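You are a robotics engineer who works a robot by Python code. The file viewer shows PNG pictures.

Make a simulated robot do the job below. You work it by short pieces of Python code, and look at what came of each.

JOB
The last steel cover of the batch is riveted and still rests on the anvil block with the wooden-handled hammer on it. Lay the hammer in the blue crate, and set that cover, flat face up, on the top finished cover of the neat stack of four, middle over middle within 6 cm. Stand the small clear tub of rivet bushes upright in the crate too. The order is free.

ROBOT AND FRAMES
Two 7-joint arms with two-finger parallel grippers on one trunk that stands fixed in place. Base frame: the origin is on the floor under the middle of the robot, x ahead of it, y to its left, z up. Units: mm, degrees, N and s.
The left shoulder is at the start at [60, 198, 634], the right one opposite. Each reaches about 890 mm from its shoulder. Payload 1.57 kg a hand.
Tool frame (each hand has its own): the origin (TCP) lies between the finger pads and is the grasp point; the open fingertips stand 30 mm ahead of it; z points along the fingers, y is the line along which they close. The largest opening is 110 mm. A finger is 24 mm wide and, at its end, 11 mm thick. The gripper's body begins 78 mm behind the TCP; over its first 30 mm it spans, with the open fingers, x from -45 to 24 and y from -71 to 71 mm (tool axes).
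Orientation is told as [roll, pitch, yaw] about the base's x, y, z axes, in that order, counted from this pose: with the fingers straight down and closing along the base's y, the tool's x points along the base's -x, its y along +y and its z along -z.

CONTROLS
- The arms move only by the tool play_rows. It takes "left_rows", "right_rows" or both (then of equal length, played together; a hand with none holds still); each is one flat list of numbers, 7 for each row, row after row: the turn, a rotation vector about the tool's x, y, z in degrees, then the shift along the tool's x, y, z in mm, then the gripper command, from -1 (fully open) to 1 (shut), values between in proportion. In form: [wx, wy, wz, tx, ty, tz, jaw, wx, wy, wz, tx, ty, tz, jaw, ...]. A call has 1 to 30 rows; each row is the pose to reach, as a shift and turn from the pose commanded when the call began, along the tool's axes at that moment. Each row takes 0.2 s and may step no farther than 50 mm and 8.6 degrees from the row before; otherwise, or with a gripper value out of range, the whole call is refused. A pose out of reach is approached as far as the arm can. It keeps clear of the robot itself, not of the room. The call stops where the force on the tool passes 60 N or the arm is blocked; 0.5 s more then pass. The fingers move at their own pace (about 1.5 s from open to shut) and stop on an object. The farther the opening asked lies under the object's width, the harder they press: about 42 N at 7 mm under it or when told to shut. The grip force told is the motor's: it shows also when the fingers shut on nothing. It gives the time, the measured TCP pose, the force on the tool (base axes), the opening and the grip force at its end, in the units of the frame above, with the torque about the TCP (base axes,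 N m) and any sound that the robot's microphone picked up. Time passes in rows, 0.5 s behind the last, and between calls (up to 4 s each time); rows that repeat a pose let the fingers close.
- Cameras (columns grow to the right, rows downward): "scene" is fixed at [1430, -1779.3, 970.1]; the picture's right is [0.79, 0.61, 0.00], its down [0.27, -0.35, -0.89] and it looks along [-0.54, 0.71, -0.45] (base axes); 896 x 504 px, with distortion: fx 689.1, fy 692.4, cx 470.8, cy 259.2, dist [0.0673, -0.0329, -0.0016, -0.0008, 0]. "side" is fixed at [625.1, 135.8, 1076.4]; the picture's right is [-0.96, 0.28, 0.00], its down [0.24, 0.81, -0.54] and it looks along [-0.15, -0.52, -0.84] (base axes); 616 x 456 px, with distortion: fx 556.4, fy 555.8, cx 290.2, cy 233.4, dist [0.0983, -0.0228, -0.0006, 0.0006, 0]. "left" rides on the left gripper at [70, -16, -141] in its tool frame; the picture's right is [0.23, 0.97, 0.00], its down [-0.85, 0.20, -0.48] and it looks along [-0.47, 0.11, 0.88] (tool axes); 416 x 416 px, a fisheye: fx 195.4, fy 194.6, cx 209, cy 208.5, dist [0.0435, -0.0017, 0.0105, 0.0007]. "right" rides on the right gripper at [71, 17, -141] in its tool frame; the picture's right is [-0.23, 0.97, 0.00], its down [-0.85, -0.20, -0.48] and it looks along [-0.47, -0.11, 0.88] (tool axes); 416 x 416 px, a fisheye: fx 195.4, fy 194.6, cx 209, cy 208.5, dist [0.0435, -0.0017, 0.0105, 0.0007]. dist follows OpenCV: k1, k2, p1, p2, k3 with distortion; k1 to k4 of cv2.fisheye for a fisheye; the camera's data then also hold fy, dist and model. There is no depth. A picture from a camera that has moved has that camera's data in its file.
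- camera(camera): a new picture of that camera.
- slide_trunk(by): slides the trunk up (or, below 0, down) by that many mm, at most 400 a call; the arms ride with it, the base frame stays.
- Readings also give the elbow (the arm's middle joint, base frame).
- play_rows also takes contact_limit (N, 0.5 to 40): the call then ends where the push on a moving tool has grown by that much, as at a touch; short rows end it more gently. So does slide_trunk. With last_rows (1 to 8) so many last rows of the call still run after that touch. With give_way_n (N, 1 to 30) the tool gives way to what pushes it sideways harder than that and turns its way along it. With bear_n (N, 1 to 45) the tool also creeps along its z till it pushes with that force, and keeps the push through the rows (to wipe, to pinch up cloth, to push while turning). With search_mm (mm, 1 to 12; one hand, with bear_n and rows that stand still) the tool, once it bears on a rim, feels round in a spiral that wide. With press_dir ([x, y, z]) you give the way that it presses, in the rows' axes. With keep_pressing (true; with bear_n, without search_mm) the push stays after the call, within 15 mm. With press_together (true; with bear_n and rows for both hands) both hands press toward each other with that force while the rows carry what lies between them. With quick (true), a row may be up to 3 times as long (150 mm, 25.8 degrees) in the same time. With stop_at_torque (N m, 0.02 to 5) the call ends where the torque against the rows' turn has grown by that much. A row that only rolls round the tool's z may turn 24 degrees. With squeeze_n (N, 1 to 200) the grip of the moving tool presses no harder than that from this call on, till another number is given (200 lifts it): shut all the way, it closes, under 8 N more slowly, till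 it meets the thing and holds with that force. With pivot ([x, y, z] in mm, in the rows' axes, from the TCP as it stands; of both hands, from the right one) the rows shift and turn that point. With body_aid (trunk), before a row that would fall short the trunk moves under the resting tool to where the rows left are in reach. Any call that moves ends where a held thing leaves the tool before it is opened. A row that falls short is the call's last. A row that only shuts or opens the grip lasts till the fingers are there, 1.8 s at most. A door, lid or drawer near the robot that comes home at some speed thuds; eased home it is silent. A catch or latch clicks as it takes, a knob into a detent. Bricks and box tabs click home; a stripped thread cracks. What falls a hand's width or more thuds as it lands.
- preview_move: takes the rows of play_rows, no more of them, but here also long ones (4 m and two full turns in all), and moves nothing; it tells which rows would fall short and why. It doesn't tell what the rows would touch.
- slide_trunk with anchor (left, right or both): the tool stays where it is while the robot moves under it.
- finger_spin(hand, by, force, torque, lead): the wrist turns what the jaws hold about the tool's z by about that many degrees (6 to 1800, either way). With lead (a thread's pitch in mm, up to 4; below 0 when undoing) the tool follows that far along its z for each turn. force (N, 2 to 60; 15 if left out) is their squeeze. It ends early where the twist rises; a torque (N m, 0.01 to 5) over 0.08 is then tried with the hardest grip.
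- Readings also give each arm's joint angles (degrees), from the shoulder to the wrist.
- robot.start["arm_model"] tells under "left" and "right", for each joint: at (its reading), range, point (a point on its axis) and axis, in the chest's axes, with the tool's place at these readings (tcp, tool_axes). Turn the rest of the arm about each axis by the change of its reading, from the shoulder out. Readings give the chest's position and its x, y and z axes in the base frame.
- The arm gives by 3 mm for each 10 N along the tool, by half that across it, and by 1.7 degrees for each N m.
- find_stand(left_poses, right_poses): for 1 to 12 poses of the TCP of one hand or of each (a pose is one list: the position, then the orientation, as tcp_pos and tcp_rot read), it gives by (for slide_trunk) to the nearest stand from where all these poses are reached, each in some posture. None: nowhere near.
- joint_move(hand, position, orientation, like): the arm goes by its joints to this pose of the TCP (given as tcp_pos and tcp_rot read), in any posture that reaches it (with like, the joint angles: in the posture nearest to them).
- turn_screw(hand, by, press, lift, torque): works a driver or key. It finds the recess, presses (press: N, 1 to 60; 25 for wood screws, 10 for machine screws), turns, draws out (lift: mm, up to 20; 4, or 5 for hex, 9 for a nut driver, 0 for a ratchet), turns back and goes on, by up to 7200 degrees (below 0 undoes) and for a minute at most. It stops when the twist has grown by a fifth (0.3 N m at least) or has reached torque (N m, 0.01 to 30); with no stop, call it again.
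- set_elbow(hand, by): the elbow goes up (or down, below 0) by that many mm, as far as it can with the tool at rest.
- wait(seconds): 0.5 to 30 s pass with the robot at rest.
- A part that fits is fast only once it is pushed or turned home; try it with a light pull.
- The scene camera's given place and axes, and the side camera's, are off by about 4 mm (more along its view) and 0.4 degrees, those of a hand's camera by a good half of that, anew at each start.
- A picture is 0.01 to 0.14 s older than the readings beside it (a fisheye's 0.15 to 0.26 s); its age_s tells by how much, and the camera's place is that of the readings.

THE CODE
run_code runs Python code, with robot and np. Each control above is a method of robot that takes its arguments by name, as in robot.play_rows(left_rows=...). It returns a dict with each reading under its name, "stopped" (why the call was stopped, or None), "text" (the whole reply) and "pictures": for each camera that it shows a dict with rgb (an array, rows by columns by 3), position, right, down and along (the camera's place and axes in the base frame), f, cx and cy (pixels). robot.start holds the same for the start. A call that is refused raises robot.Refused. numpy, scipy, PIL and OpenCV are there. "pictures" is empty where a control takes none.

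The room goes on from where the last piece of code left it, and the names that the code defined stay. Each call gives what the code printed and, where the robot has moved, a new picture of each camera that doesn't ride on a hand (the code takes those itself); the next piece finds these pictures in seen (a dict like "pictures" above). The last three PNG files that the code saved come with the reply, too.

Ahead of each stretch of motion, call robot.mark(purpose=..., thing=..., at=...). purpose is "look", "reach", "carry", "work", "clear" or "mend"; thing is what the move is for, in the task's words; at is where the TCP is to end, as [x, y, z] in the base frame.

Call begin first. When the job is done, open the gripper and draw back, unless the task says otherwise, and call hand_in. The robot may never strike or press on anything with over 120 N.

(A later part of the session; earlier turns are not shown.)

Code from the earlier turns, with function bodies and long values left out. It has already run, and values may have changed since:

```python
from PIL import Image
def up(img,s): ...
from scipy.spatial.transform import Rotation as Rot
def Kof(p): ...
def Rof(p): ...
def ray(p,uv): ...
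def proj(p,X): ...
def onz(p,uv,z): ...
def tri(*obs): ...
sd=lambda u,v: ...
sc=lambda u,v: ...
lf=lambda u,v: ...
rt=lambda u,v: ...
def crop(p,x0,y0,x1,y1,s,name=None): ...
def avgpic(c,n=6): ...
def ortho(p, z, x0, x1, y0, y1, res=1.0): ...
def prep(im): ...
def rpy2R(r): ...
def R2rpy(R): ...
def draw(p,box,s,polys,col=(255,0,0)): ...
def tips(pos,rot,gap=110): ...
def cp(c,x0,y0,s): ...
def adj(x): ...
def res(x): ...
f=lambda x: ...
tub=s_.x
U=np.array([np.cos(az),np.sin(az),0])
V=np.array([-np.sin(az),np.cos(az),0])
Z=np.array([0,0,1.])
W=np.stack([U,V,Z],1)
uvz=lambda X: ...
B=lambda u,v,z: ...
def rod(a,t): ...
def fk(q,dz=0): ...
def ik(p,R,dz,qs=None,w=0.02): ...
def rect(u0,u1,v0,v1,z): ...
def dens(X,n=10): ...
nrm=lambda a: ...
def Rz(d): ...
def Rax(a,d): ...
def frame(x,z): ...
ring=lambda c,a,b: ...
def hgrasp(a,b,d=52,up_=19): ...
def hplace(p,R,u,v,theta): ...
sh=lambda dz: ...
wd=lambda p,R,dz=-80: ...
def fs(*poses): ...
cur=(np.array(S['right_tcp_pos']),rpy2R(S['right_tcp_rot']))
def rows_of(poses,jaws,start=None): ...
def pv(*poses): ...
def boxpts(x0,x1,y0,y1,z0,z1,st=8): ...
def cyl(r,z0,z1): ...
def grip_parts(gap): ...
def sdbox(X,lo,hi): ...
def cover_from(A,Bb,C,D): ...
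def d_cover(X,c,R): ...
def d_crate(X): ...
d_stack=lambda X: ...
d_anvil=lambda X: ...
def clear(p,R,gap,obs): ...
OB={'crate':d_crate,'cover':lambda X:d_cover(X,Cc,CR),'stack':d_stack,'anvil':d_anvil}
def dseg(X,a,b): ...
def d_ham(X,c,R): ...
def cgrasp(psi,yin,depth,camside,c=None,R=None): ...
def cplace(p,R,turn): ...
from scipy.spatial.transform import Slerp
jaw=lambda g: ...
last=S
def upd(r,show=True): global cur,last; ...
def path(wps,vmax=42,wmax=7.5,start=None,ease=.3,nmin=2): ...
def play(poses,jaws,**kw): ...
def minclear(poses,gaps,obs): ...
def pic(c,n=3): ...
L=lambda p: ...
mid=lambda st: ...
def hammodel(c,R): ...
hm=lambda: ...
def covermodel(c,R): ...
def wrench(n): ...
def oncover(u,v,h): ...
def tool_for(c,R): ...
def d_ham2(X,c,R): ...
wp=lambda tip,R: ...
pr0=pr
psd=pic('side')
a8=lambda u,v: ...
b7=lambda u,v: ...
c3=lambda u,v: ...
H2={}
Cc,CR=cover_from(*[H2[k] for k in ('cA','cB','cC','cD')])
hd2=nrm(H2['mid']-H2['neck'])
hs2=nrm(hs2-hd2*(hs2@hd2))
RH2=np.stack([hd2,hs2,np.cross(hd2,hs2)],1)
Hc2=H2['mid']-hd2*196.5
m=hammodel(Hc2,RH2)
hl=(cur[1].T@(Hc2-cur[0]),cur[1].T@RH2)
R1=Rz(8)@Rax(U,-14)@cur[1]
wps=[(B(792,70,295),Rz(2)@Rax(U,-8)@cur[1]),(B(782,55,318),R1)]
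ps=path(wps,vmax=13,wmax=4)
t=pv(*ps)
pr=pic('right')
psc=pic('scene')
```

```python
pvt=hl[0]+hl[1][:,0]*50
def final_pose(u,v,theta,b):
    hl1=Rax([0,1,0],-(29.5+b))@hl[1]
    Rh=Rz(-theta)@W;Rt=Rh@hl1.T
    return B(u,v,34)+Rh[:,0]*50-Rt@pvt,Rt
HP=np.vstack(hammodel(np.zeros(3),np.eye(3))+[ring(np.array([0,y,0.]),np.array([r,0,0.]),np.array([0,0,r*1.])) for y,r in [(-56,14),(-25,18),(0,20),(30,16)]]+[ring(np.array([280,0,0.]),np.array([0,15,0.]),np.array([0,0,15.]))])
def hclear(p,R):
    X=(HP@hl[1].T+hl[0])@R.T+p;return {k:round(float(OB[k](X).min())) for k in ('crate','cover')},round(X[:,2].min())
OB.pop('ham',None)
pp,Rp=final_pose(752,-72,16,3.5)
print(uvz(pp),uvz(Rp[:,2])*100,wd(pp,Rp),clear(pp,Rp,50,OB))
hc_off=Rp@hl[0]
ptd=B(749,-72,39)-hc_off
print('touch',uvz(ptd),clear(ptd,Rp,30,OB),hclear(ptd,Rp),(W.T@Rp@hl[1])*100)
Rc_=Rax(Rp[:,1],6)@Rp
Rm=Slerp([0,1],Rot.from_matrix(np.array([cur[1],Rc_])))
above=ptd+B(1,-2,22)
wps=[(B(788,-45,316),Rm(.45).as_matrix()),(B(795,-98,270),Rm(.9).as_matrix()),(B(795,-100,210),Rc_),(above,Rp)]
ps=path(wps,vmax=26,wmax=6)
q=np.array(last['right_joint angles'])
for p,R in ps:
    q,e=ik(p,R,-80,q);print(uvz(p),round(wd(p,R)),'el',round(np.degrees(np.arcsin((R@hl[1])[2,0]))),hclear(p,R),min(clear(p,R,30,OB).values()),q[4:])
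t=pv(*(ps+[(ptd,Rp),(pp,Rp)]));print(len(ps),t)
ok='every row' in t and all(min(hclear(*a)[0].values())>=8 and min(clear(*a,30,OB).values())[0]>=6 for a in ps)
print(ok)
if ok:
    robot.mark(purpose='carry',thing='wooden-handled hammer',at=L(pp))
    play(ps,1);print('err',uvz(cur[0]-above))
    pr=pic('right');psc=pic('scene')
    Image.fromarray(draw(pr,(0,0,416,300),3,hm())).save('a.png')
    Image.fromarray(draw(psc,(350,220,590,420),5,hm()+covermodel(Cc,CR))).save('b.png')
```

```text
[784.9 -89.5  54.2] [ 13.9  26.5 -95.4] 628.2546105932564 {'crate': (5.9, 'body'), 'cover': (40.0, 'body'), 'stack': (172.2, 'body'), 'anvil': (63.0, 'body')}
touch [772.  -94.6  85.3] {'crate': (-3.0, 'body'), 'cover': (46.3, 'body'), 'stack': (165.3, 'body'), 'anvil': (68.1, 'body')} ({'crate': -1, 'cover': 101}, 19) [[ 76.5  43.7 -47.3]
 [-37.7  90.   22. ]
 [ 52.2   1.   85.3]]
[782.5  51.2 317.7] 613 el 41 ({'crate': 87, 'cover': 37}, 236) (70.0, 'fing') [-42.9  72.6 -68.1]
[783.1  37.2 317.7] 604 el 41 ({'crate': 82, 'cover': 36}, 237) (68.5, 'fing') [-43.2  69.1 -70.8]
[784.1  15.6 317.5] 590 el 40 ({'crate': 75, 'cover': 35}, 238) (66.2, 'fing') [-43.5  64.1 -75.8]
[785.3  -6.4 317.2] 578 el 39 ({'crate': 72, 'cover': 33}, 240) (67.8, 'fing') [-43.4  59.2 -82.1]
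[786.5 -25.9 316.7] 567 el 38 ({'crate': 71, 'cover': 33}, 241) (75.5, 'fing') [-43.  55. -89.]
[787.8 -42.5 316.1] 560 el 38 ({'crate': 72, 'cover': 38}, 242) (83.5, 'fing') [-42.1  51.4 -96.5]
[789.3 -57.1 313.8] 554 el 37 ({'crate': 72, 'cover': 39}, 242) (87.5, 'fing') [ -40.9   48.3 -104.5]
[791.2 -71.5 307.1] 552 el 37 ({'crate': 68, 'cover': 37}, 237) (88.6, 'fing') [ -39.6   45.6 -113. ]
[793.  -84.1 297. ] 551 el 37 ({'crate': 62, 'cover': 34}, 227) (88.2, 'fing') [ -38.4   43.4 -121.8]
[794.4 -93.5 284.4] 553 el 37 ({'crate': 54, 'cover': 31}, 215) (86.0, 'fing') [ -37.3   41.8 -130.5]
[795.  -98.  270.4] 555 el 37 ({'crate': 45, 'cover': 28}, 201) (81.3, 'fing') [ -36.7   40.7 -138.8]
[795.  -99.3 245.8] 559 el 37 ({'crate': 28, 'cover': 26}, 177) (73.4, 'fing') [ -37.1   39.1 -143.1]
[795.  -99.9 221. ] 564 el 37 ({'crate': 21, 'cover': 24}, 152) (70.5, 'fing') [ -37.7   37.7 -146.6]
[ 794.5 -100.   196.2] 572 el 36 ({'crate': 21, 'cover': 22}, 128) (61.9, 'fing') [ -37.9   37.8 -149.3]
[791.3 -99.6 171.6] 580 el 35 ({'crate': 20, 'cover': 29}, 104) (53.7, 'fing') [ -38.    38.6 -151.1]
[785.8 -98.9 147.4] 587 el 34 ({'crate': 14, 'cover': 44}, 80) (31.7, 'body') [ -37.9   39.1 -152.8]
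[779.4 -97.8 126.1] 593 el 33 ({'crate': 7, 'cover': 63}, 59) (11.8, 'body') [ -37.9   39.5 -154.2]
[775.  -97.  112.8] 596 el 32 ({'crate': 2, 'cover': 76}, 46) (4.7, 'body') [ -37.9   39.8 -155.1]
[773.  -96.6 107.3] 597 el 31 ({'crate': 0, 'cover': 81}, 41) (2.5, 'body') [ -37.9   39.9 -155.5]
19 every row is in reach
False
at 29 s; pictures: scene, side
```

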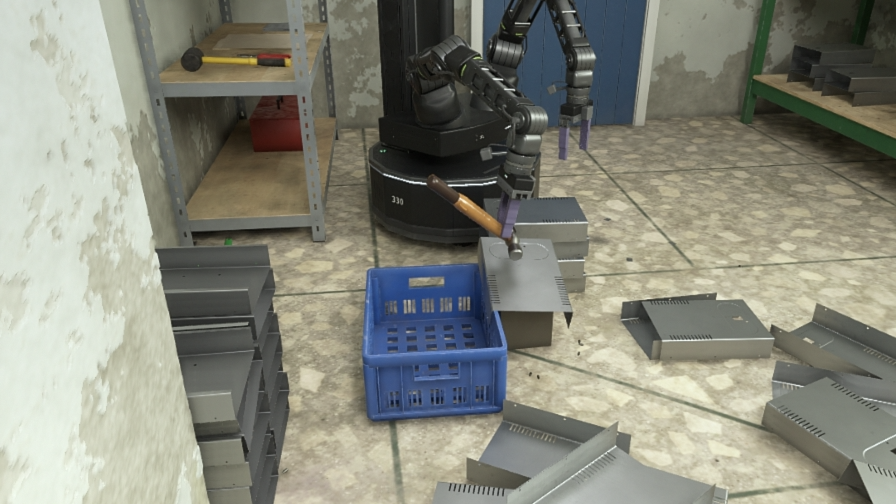

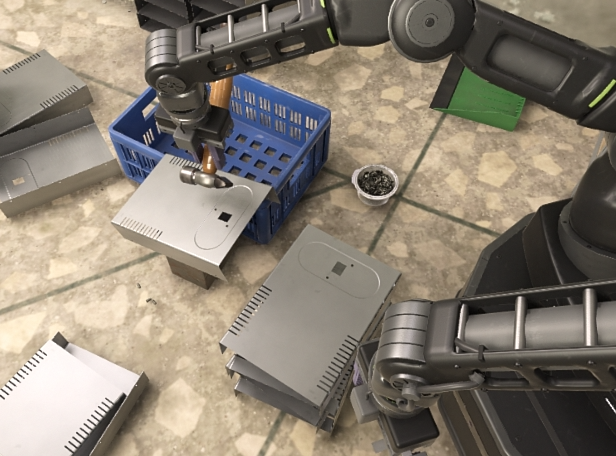

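```python
pp,Rp=final_pose(766,-72,14,6)
print(uvz(pp),uvz(Rp[:,2])*100,wd(pp,Rp),clear(pp,Rp,50,OB))
ptd=B(769,-74,39)-Rp@hl[0]
print('touch',uvz(ptd),clear(ptd,Rp,30,OB),hclear(ptd,Rp))
Rc_=Rax(Rp[:,1],4)@Rp
Rm=Slerp([0,1],Rot.from_matrix(np.array([cur[1],Rc_])))
above=ptd+B(1,-2,22)
wps=[(B(788,-45,316),Rm(.45).as_matrix()),(B(795,-98,270),Rm(.9).as_matrix()),(B(796,-100,210),Rc_),(above,Rp)]
ps=path(wps,vmax=26,wmax=6)
q=np.array(last['right_joint angles'])
for p,R in ps+[(pp,Rp)]: q,e=ik(p,R,-80,q)
print(q)
t=pv(*(ps+[(ptd,Rp),(pp,Rp)]));print(len(ps),t)
ok='every row' in t and all(min(hclear(*a)[0].values())>=10 and min(clear(*a,30,OB).values())[0]>=10 for a in ps)
print(ok)
if ok:
    robot.mark(purpose='carry',thing='wooden-handled hammer',at=L(pp))
    play(ps,1);print('err',uvz(cur[0]-above))
    pr=pic('right');psc=pic('scene')
    Image.fromarray(draw(pr,(0,0,416,300),3,hm())).save('a.png')
    Image.fromarray(draw(psc,(350,220,590,420),5,hm()+covermodel(Cc,CR))).save('b.png')
```

```text
[798.6 -87.9  53.6] [ 17.1  25.6 -95.1] 633.8044312767605 {'crate': (16.3, 'body'), 'cover': (37.3, 'body'), 'stack': (179.8, 'body'), 'anvil': (60.4, 'body')}
touch [790.7 -95.5  86.5] {'crate': (12.0, 'body'), 'cover': (46.4, 'body'), 'stack': (177.8, 'body'), 'anvil': (68.0, 'body')} ({'crate': 16, 'cover': 97}, 19)
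[  67.    83.6   36.1   36.2  -38.    43.2 -163.6]
19 every row is in reach
True
time_s: 33.2
right_tcp_pos: [472.4, -642.9, 108.4]
right_tcp_rot: [-17.1, 4.7, 114.0]
right_contact_force: [-0.2, 0.1, -7.1]
right_torque: [0.0, 0.1, 0.01]
right_finger_gap: 28.7
right_finger_force: 41.7
right_joint angles: [71.2, 69.7, 33.3, 54.8, -36.2, 39.3, -158.3]
right_elbow: [175.2, -484.4, 535.5]
right joints allow a turn about the tool's z of: [360.0, -20.0]
trunk travel left (down, up): [-2.0, 588.0]
chest position: [0.8, -0.9, 552.8] 
uvz [791.5 -99.9 108.4]
err [-0.2 -2.4 -0.1]
at 33 s; pictures: scene, side, a.png, b.png
```

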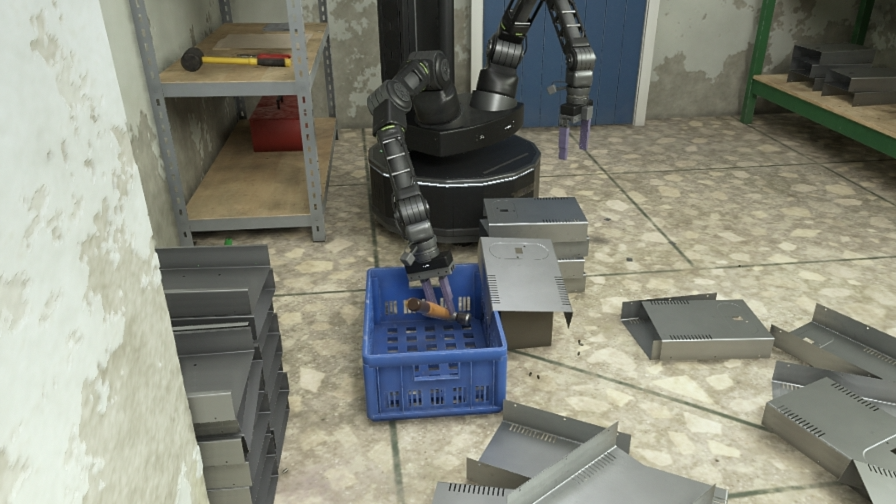

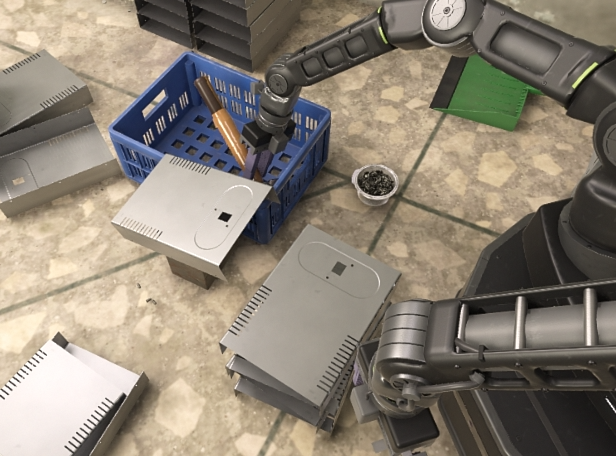

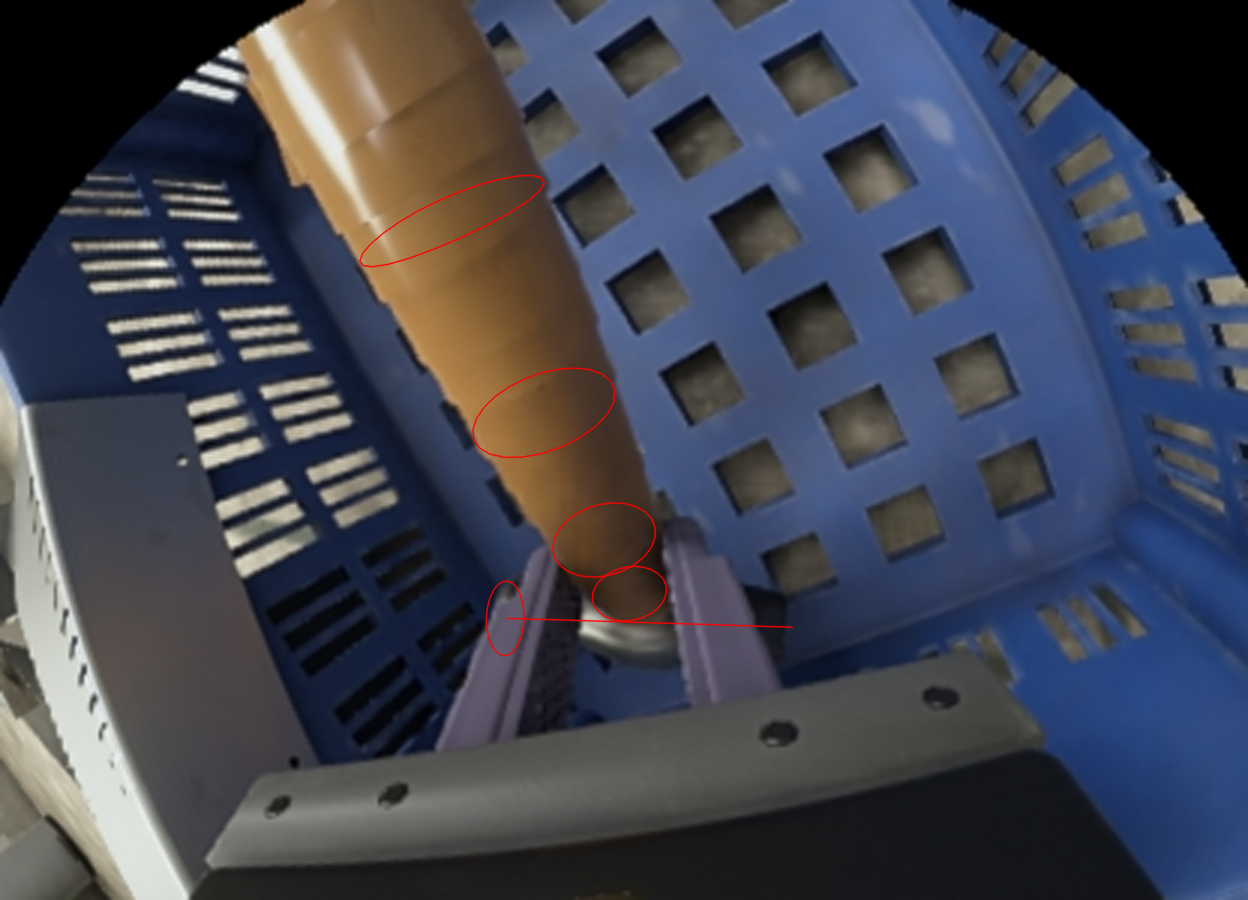

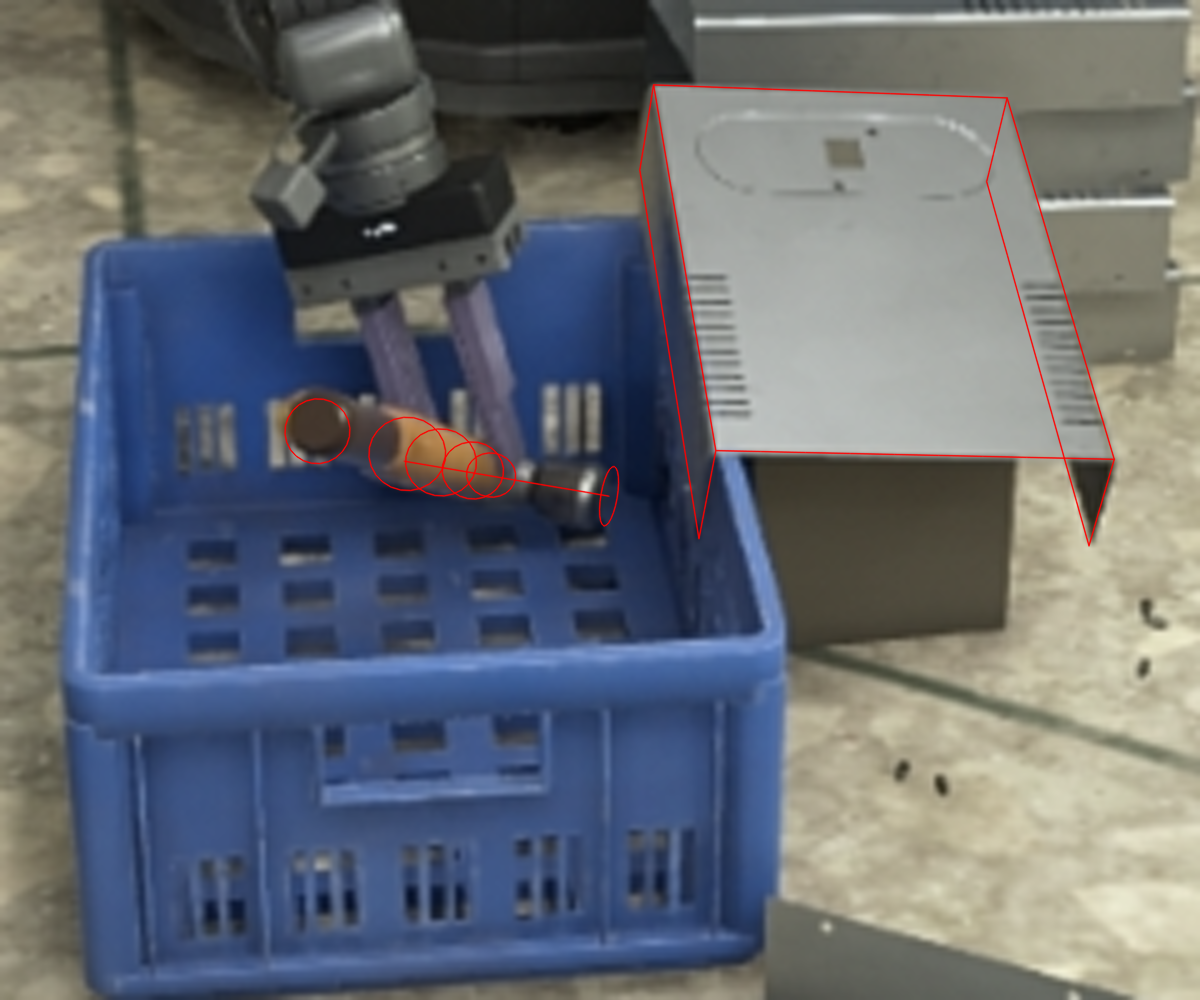

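```python
pp,Rp=final_pose(767,-68,14,6);pp=pp+Z*2
ptd=B(767,-70,39)-Rp@hl[0]
midp=(ptd+pp)/2+B(2,0,1)
ps=path([(ptd,Rp),(midp,Rp),(pp,Rp)],vmax=6)
print(minclear(ps,30,OB))
play(ps,1,contact_limit=9);print('err',uvz(cur[0]-pp))
pr=pic('right');psc=pic('scene');psd=pic('side');m=hammodel(B(767,-68,34),Rz(-14)@W)
Image.fromarray(draw(pr,(0,0,416,300),3,m)).save('a.png')
Image.fromarray(np.hstack([draw(psc,(350,220,530,420),4,m),draw(psd,(130,50,350,250),4,m)])).save('b.png')
```

```text
{'crate': (10.3, 'body', 5), 'cover': (33.0, 'body', 12), 'stack': (173.7, 'body', 5), 'anvil': (56.4, 'body', 12)}
time_s: 36.3
right_tcp_pos: [488.9, -637.8, 57.6]
right_tcp_rot: [-17.7, 4.4, 113.9]
right_contact_force: [-0.2, -1.1, -3.1]
right_torque: [0.16, -0.04, -0.06]
right_finger_gap: 28.8
right_finger_force: 42.2
right_joint angles: [66.7, 82.0, 34.2, 38.1, -35.5, 42.3, -163.3]
right_elbow: [198.8, -462.3, 471.9]
right joints allow a turn about the tool's z of: [360.0, -10.0]
trunk travel left (down, up): [-2.0, 588.0]
chest position: [0.8, -0.8, 552.8] 
uvz [799.2 -84.4  57.6]
err [-0.4 -0.5  2. ]
at 36 s; pictures: scene, side, a.png, b.png
```

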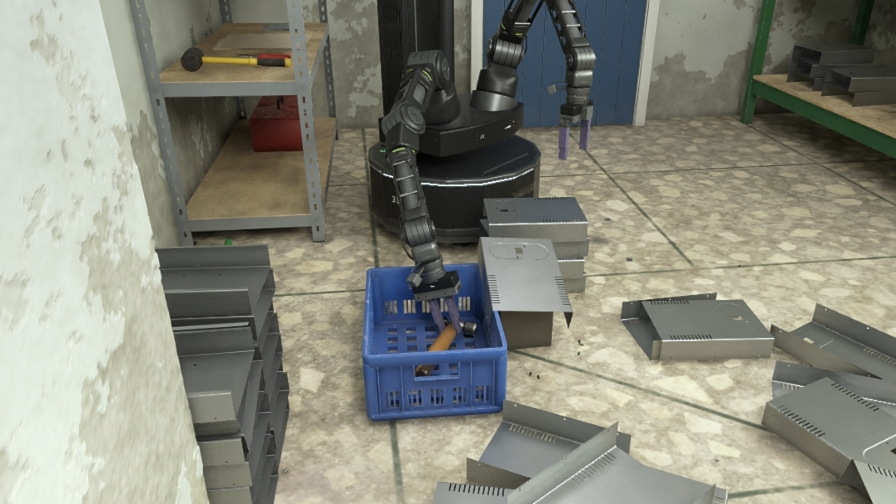

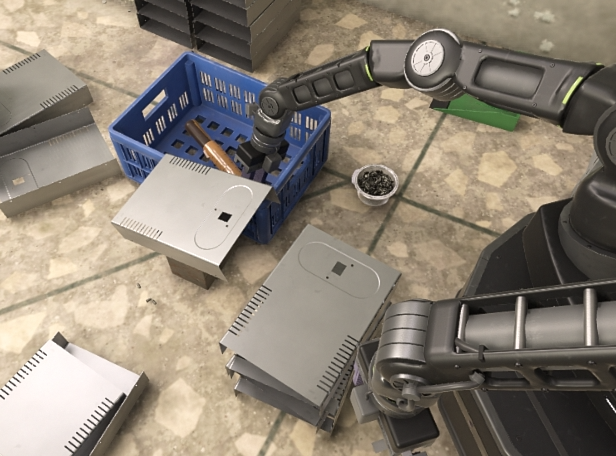

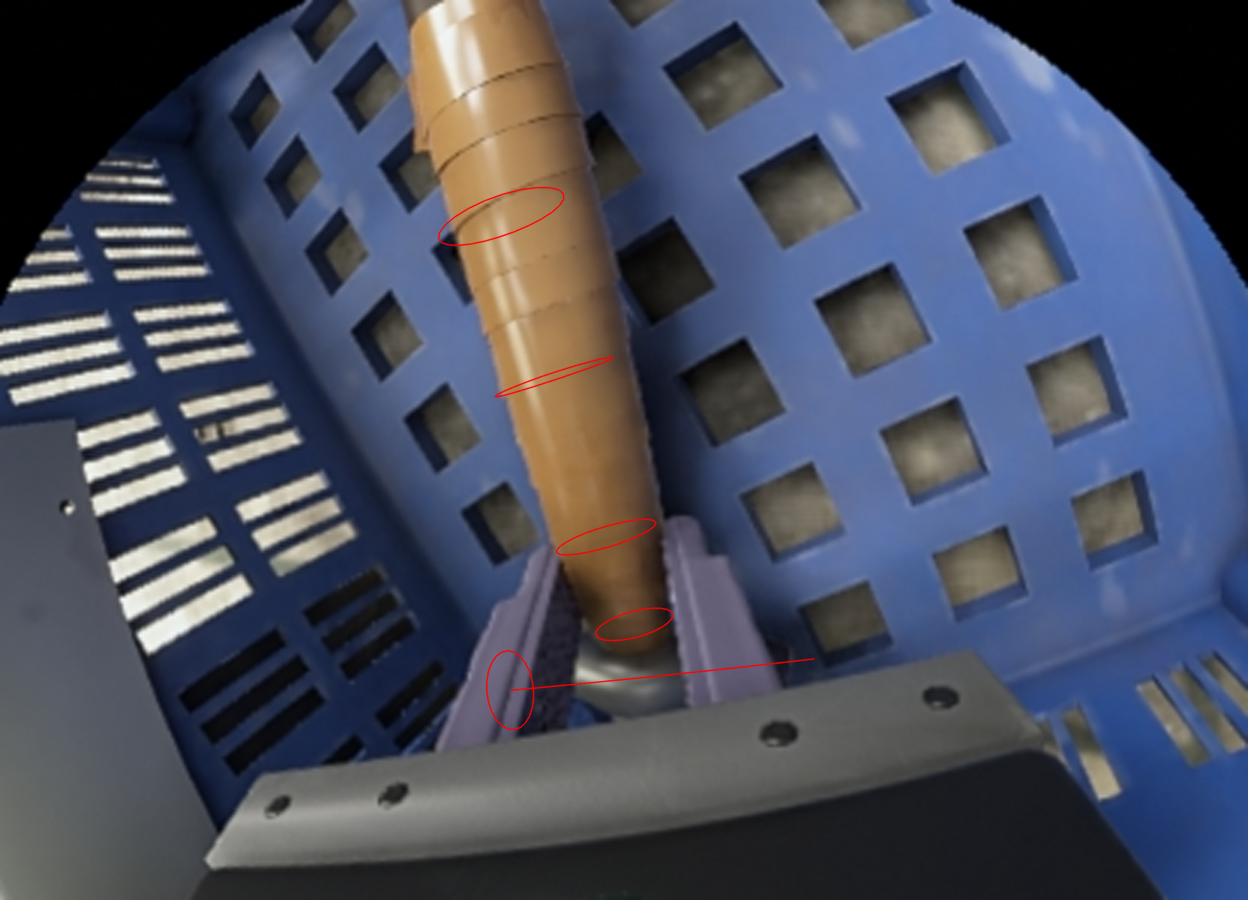

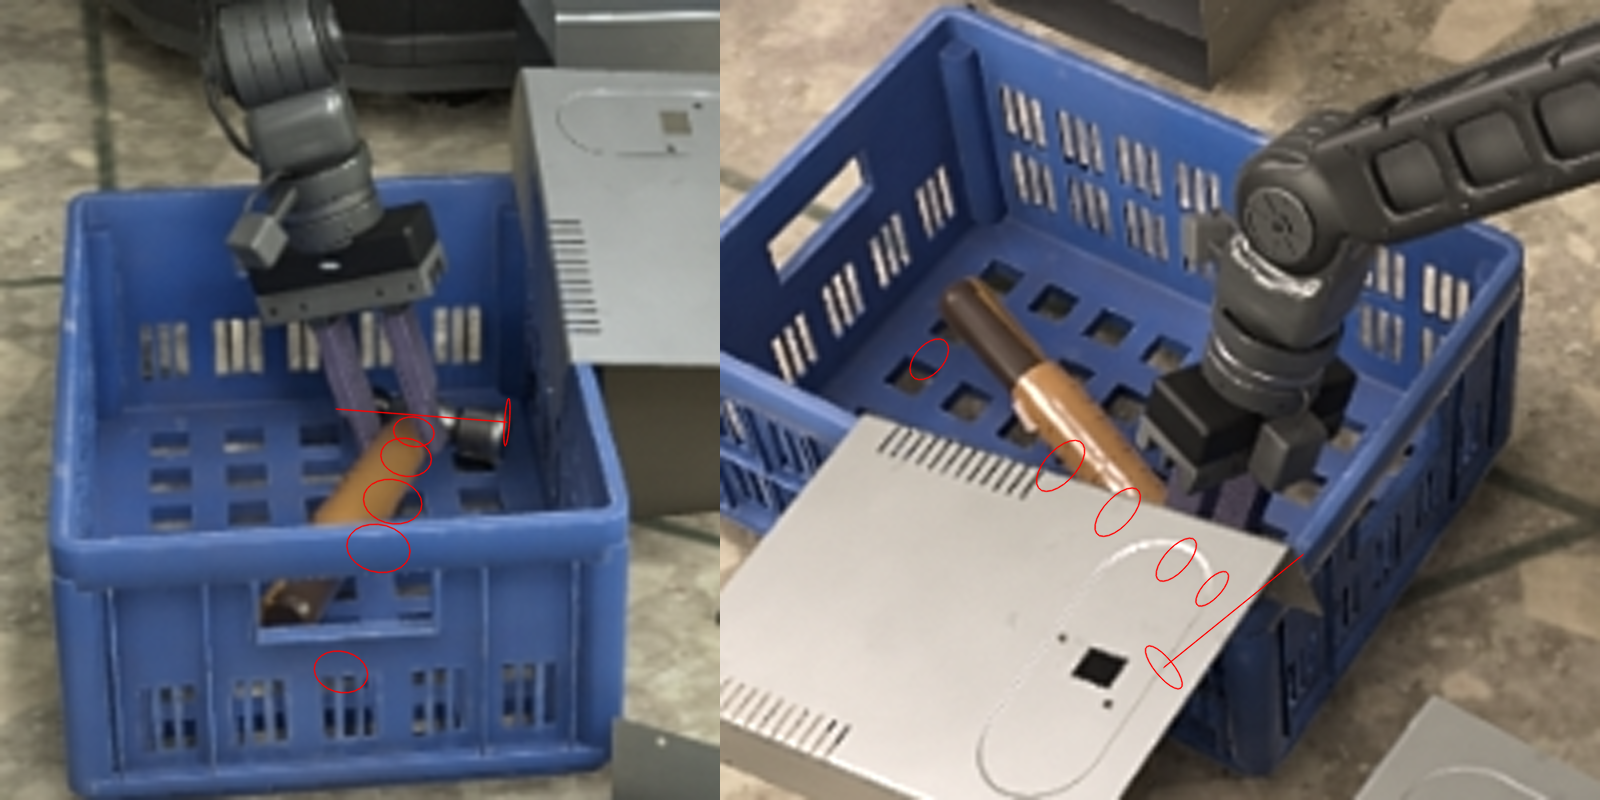

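```python
def tubR(yaw,lean=10): return Rz(yaw)@frame(-U,nrm(B(np.tan(np.radians(lean)),0,-1)))
Rtb=tubR(35);ptb=np.array([tub[0],tub[1],tub[2]])-Rtb[:,2]*3;pre=ptb+Z*52
Rm=Slerp([0,1],Rot.from_matrix(np.array([cur[1],Rtb])))
p1=(cur[0]-Z*1.5,cur[1]);p2=(cur[0]-Z*2.5,cur[1])
up1=(cur[0]+B(-2,-11,45),cur[1])
wps=[up1,(B(790,-122,175),Rm(.12).as_matrix()),(B(735,-160,240),Rm(.42).as_matrix()),(B(620,-222,232),Rm(.8).as_matrix()),(B(566,-246,165),Rm(.97).as_matrix()),(pre,Rtb)]
ps=path(wps,vmax=40,wmax=8,start=p2)
gaps=np.interp(np.arange(len(ps)),[0,5,11],[45,45,110])
mc=minclear(ps,gaps,OB);t=pv(*ps);print(len(ps),mc,t)
assert 'every row' in t and min(v[0] for v in mc.values())>8
robot.mark(purpose='clear',thing='wooden-handled hammer',at=L(up1[0]))
play([p1,p2,p2,p2],[1,jaw(45),jaw(45),jaw(45)])
robot.mark(purpose='reach',thing='small clear tub of rivet bushes',at=L(ptb))
ps=path(wps,vmax=40,wmax=8);gaps=np.interp(np.arange(len(ps)),[0,5,11],[45,45,110])
play(ps,[jaw(g) for g in gaps]);print('err',cur[0]-pre)
pr=pic('right',5);psc=pic('scene');psd=pic('side')
tubm=lambda c,r=51:[ring(np.array(c[:3]),np.array([r,0,0.]),np.array([0,r,0.]))]
Image.fromarray(draw(pr,(110,80,330,260),6,tubm(tub)+tips(ptb,R2rpy(Rtb)))).save('a.png')
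crop(psd,100,40,420,290,4,'b.png')
```

```text
21 {'crate': (16.6, 'body', 0), 'cover': (35.8, 'body', 0), 'stack': (179.5, 'body', 0), 'anvil': (59.3, 'body', 0)} every row is in reach
time_s: 37.2
right_tcp_pos: [488.6, -637.5, 54.1]
right_tcp_rot: [-17.7, 4.3, 113.9]
right_contact_force: [-0.4, 0.2, 0.0]
right_mean force: [-0.36, 0.0, -0.15]
right_torque: [0.0, -0.01, 0.0]
right_finger_gap: 44.5
right_finger_force: 0.1
right_joint angles: [66.5, 82.8, 34.3, 36.9, -35.4, 42.6, -163.9]
right_elbow: [202.0, -458.5, 469.7]
right joints allow a turn about the tool's z of: [360.0, -10.0]
trunk travel left (down, up): [-2.0, 588.0]
chest position: [0.7, -0.6, 552.8] 
uvz [798.8 -84.4  54.1]
time_s: 41.9
right_tcp_pos: [205.2, -574.4, 98.9]
right_tcp_rot: [0.0, -9.8, -11.4]
right_contact_force: [-0.6, 0.2, 0.0]
right_torque: [0.01, -0.01, 0.01]
right_finger_gap: 109.8
right_finger_force: 0.0
right_joint angles: [82.9, 43.5, 8.0, 107.9, -4.4, 5.3, -64.2]
right_elbow: [97.5, -486.3, 663.5]
right joints allow a turn about the tool's z of: [310.0, -170.0]
trunk travel left (down, up): [-2.0, 588.0]
chest position: [0.4, -0.6, 552.7] 
uvz [ 557.9 -246.5   98.9]
err [ 1.5  1.1 -0.6]
at 42 s; pictures: scene, side, a.png, b.png
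```

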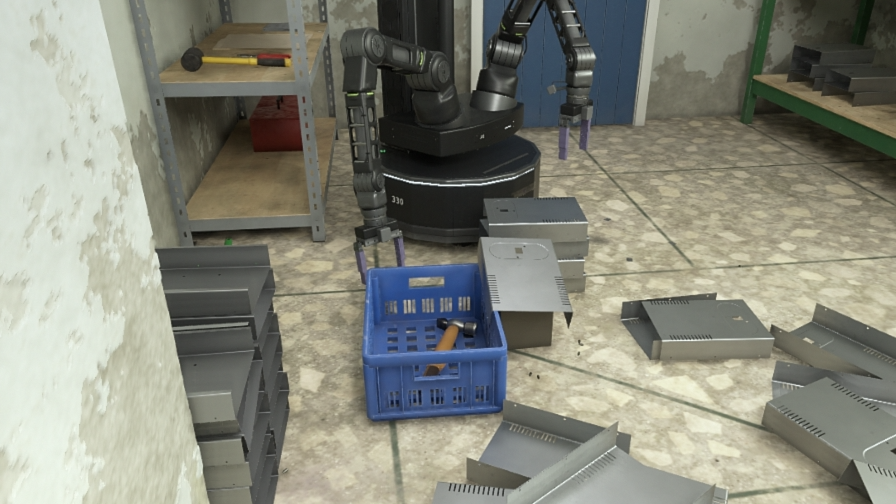

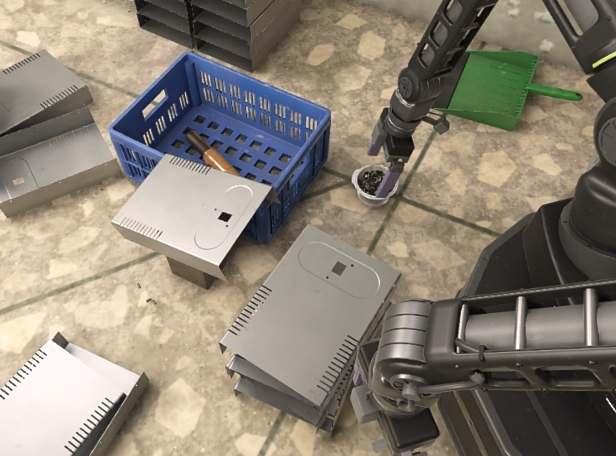

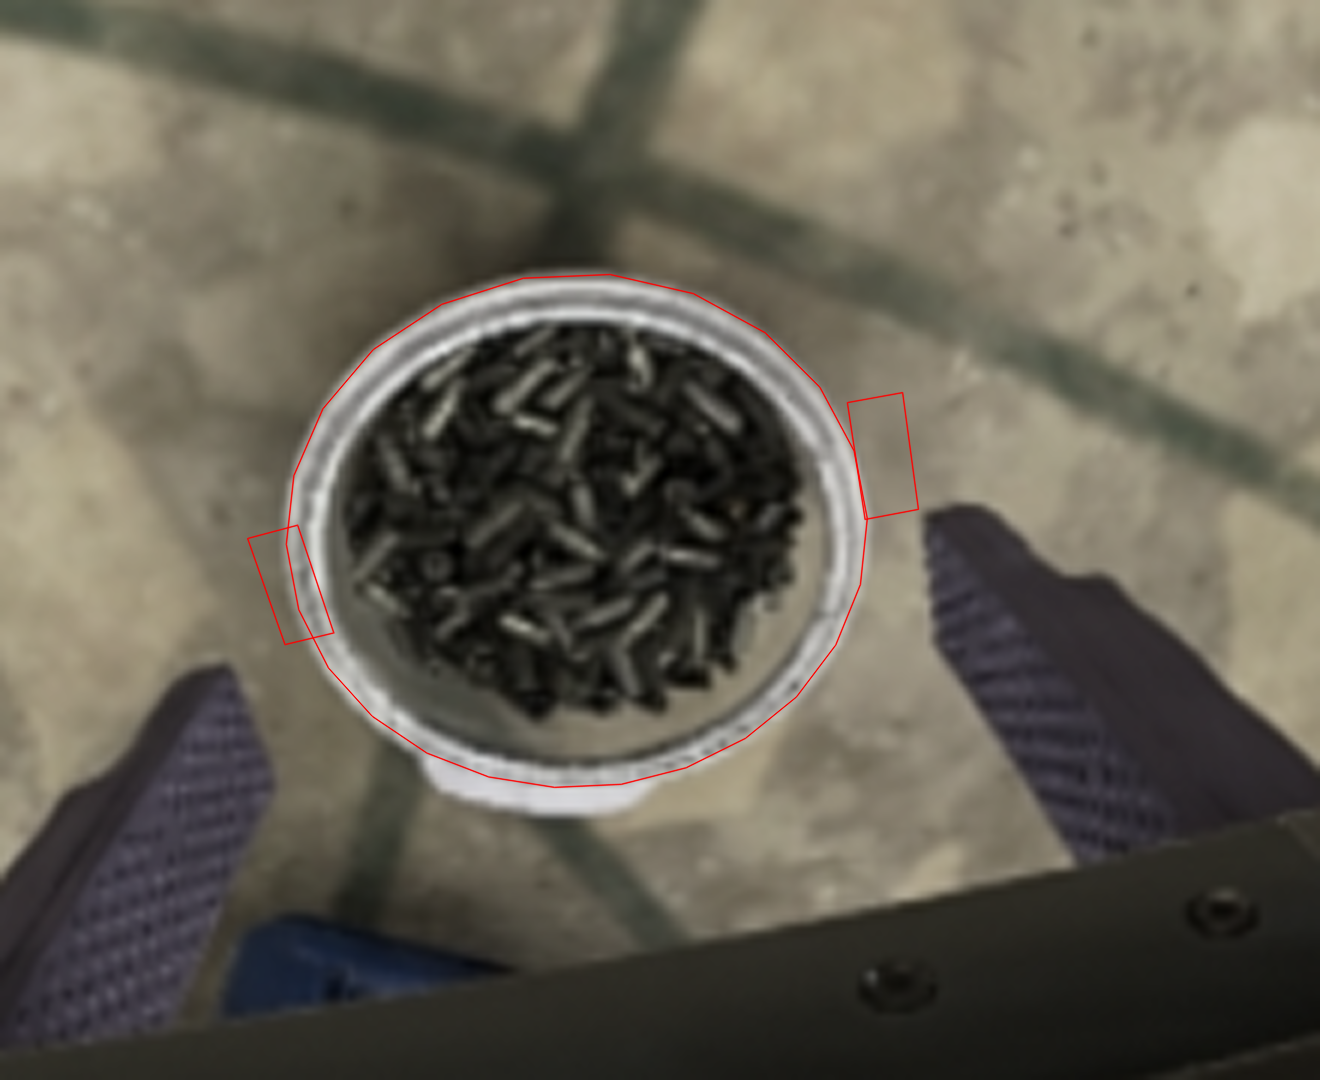

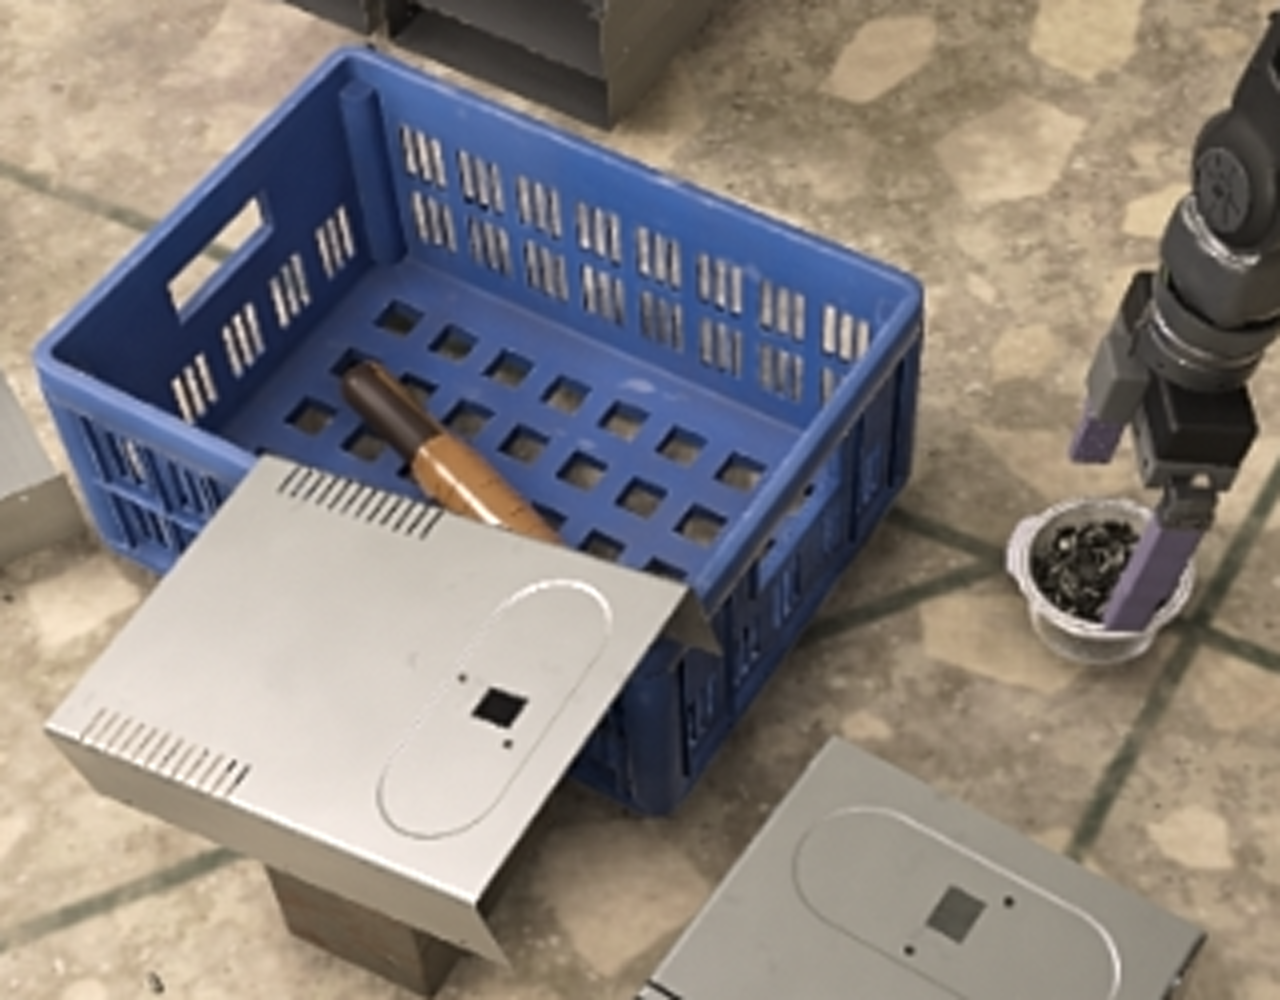

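```python
ptb=ptb+np.array([-0.3,0.3,0])
play(path([(ptb,Rtb)],vmax=14),-1,contact_limit=4);print('err',(cur[0]-ptb)@Rtb)
if np.linalg.norm(cur[0]-ptb)<5:
    play([cur],1,squeeze_n=20)
pr=pic('right');psc=pic('scene')
Image.fromarray(draw(pr,(100,80,340,280),4,tubm(tub))).save('a.png')
crop(psc,400,300,500,400,10,'b.png')
```

```text
time_s: 44.6
right_tcp_pos: [202.9, -576.6, 47.7]
right_tcp_rot: [-0.4, -10.1, -11.3]
right_contact_force: [-0.3, -0.1, -0.7]
right_torque: [-0.01, 0.0, 0.02]
right_finger_gap: 109.8
right_finger_force: 0.0
right_joint angles: [83.5, 52.6, 7.9, 101.3, -5.6, 2.6, -64.9]
right_elbow: [94.7, -502.0, 611.3]
right joints allow a turn about the tool's z of: [310.0, -170.0]
trunk travel left (down, up): [-2.0, 588.0]
chest position: [0.4, -0.6, 552.7] 
uvz [ 557.9 -249.7   47.7]
err [ 0.2 -1.4 -0.2]
time_s: 46.1
right_tcp_pos: [203.5, -574.5, 48.3]
right_tcp_rot: [0.0, -10.0, -11.7]
right_contact_force: [0.2, 3.5, 0.3]
right_mean force: [0.27, 2.25, 0.69]
right_torque: [-0.02, -0.08, 0.01]
right_finger_gap: 96.5
right_finger_force: 17.6
right_joint angles: [83.4, 52.6, 7.8, 101.3, -5.5, 2.8, -64.6]
right_elbow: [100.0, -500.7, 610.0]
right joints allow a turn about the tool's z of: [310.0, -170.0]
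trunk travel left (down, up): [-2.0, 588.0]
chest position: [0.4, -0.6, 552.7] 
uvz [ 556.8 -247.8   48.3]
at 46 s; pictures: scene, side, a.png, b.png
```

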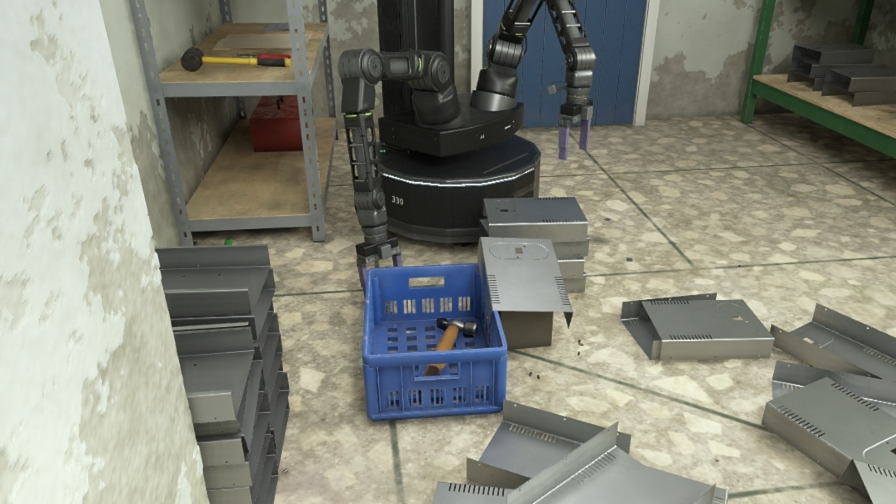

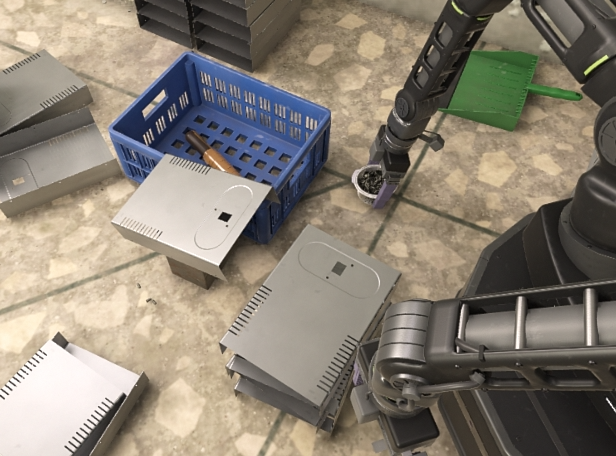

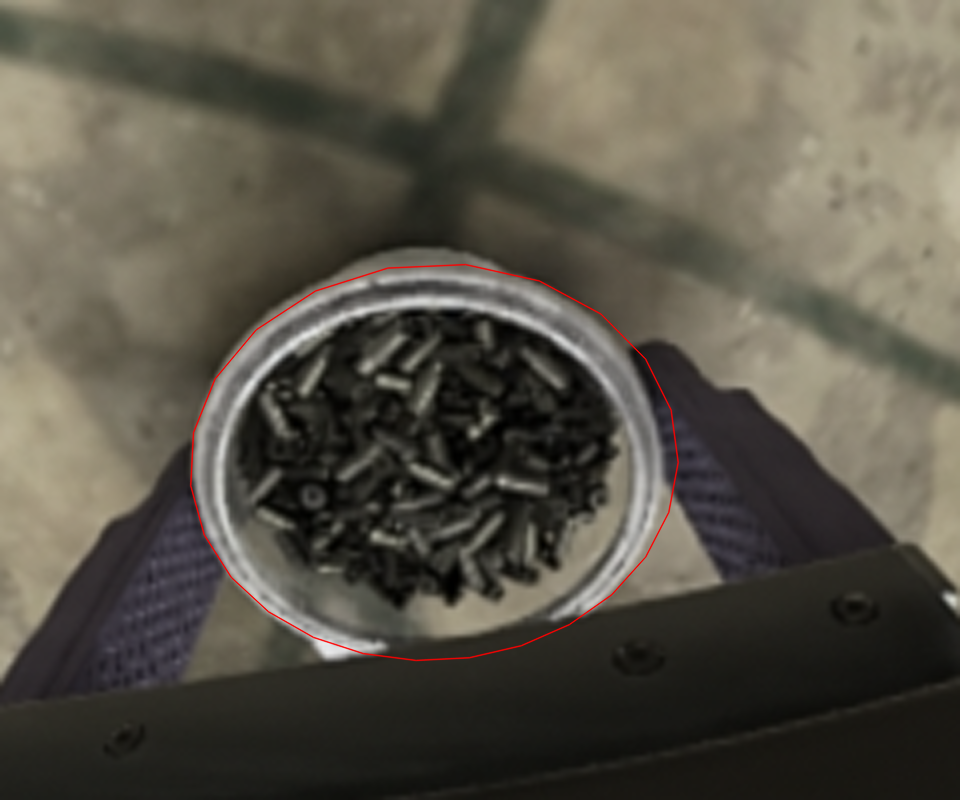

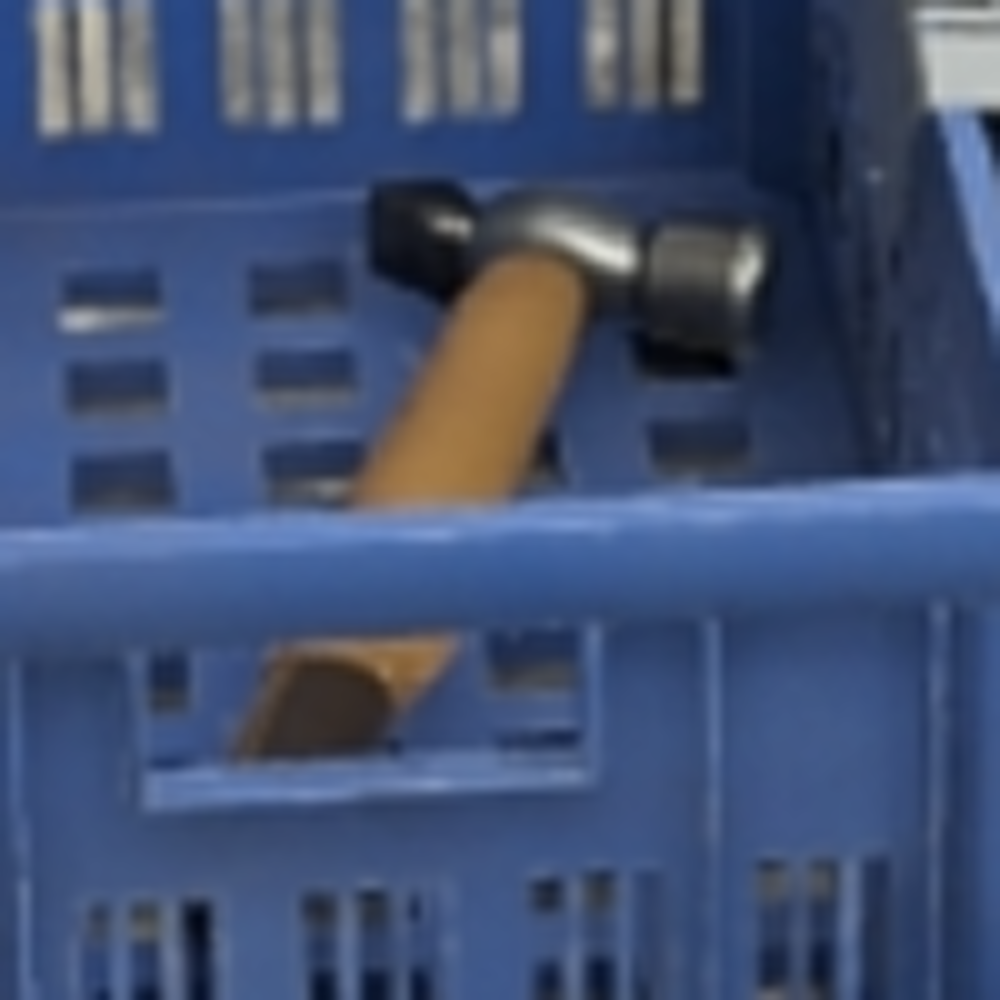

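```python
a10=lambda u,v:((u+.5)/10-.5+400,(v+.5)/10-.5+300);b4=lambda u,v:((u+.5)/4-.5+100,(v+.5)/4-.5+40)
peen=onz(psc,a10(372,228),33);face=onz(psc,a10(757,287),33);end=onz(psd,b4(357,378),30);midh=onz(psd,b4(432,453),31)
print(uvz([peen,face,end,midh]))
Hc=(peen+face)/2;hd=nrm(end-Hc);hs=nrm(face-peen);hs=nrm(hs-hd*(hs@hd));RH=np.stack([hd,hs,np.cross(hd,hs)],1);print(uvz(Hc),uvz(hd)*100,np.linalg.norm(end-Hc))
OB['ham']=lambda X:np.minimum(d_ham2(X,Hc,RH),dseg(X,peen-Z*15,peen+Z*15)-3)
pg,Rg=cur
for tu,tv,yaw in [(795,-188,0),(800,-190,0),(800,-188,-6),(800,-190,6),(800,-186,0)]:
    Rt=tubR(yaw);pt=B(tu,tv,pg[2]+15)
    rr=ring(pt-Z*18,U*48,V*48)
    print(tu,tv,yaw,round(wd(pt,Rt)),clear(pt,Rt,108,{k:OB[k] for k in('crate','ham')}),'cam',d_crate(grip_parts(108)['cam']@Rt.T+pt).min().round(),'tub-ham',OB['ham'](rr).min().round())
Rpt=tubR(0);ppt=B(797,-189,pg[2]+15)
robot.mark(purpose='carry',thing='small clear tub of rivet bushes',at=L(ppt))
play(path([(pg+B(2,1,35),Rg)],vmax=14),1)
pr=pic('right');psd=pic('side')
tl_=Rg.T@(tub[:3]-pg)
Image.fromarray(np.hstack([draw(pr,(100,80,340,280),4,tubm(cur[0]+cur[1]@tl_)),crop(psd,330,120,430,220,8)])).save('a.png')
```

```text
[[ 756.1 -112.1   33. ]
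 [ 794.2  -16.7   33. ]
 [1026.8 -158.7   30. ]
 [ 951.9 -131.5   31. ]]
[775.1 -64.4  33. ] [ 93.6 -35.1  -1.1] 268.7853859036871
795 -188 0 627 {'crate': (11.0, 'body'), 'ham': (17.0, 'fing')} cam 12.0 tub-ham 30.0
800 -190 0 632 {'crate': (9.0, 'body'), 'ham': (22.1, 'fing')} cam 12.0 tub-ham 33.0
800 -188 -6 631 {'crate': (10.2, 'fing'), 'ham': (23.3, 'fing')} cam 11.0 tub-ham 32.0
800 -190 6 633 {'crate': (4.9, 'body'), 'ham': (17.8, 'fing')} cam 12.0 tub-ham 33.0
800 -186 0 631 {'crate': (11.7, 'cam'), 'ham': (19.9, 'fing')} cam 12.0 tub-ham 30.0
time_s: 47.8
right_tcp_pos: [203.5, -576.2, 81.8]
right_tcp_rot: [-0.4, -10.1, -11.6]
right_contact_force: [0.0, 0.0, -9.0]
right_torque: [0.03, 0.02, 0.03]
right_finger_gap: 95.5
right_finger_force: 19.4
right_joint angles: [83.3, 46.2, 8.1, 106.1, -5.3, 3.9, -63.8]
right_elbow: [94.8, -493.9, 646.7]
right joints allow a turn about the tool's z of: [310.0, -170.0]
trunk travel left (down, up): [-2.0, 588.0]
chest position: [0.5, -0.9, 552.6] 
uvz [ 558.  -249.    81.8]
at 48 s; pictures: scene, side, a.png
```

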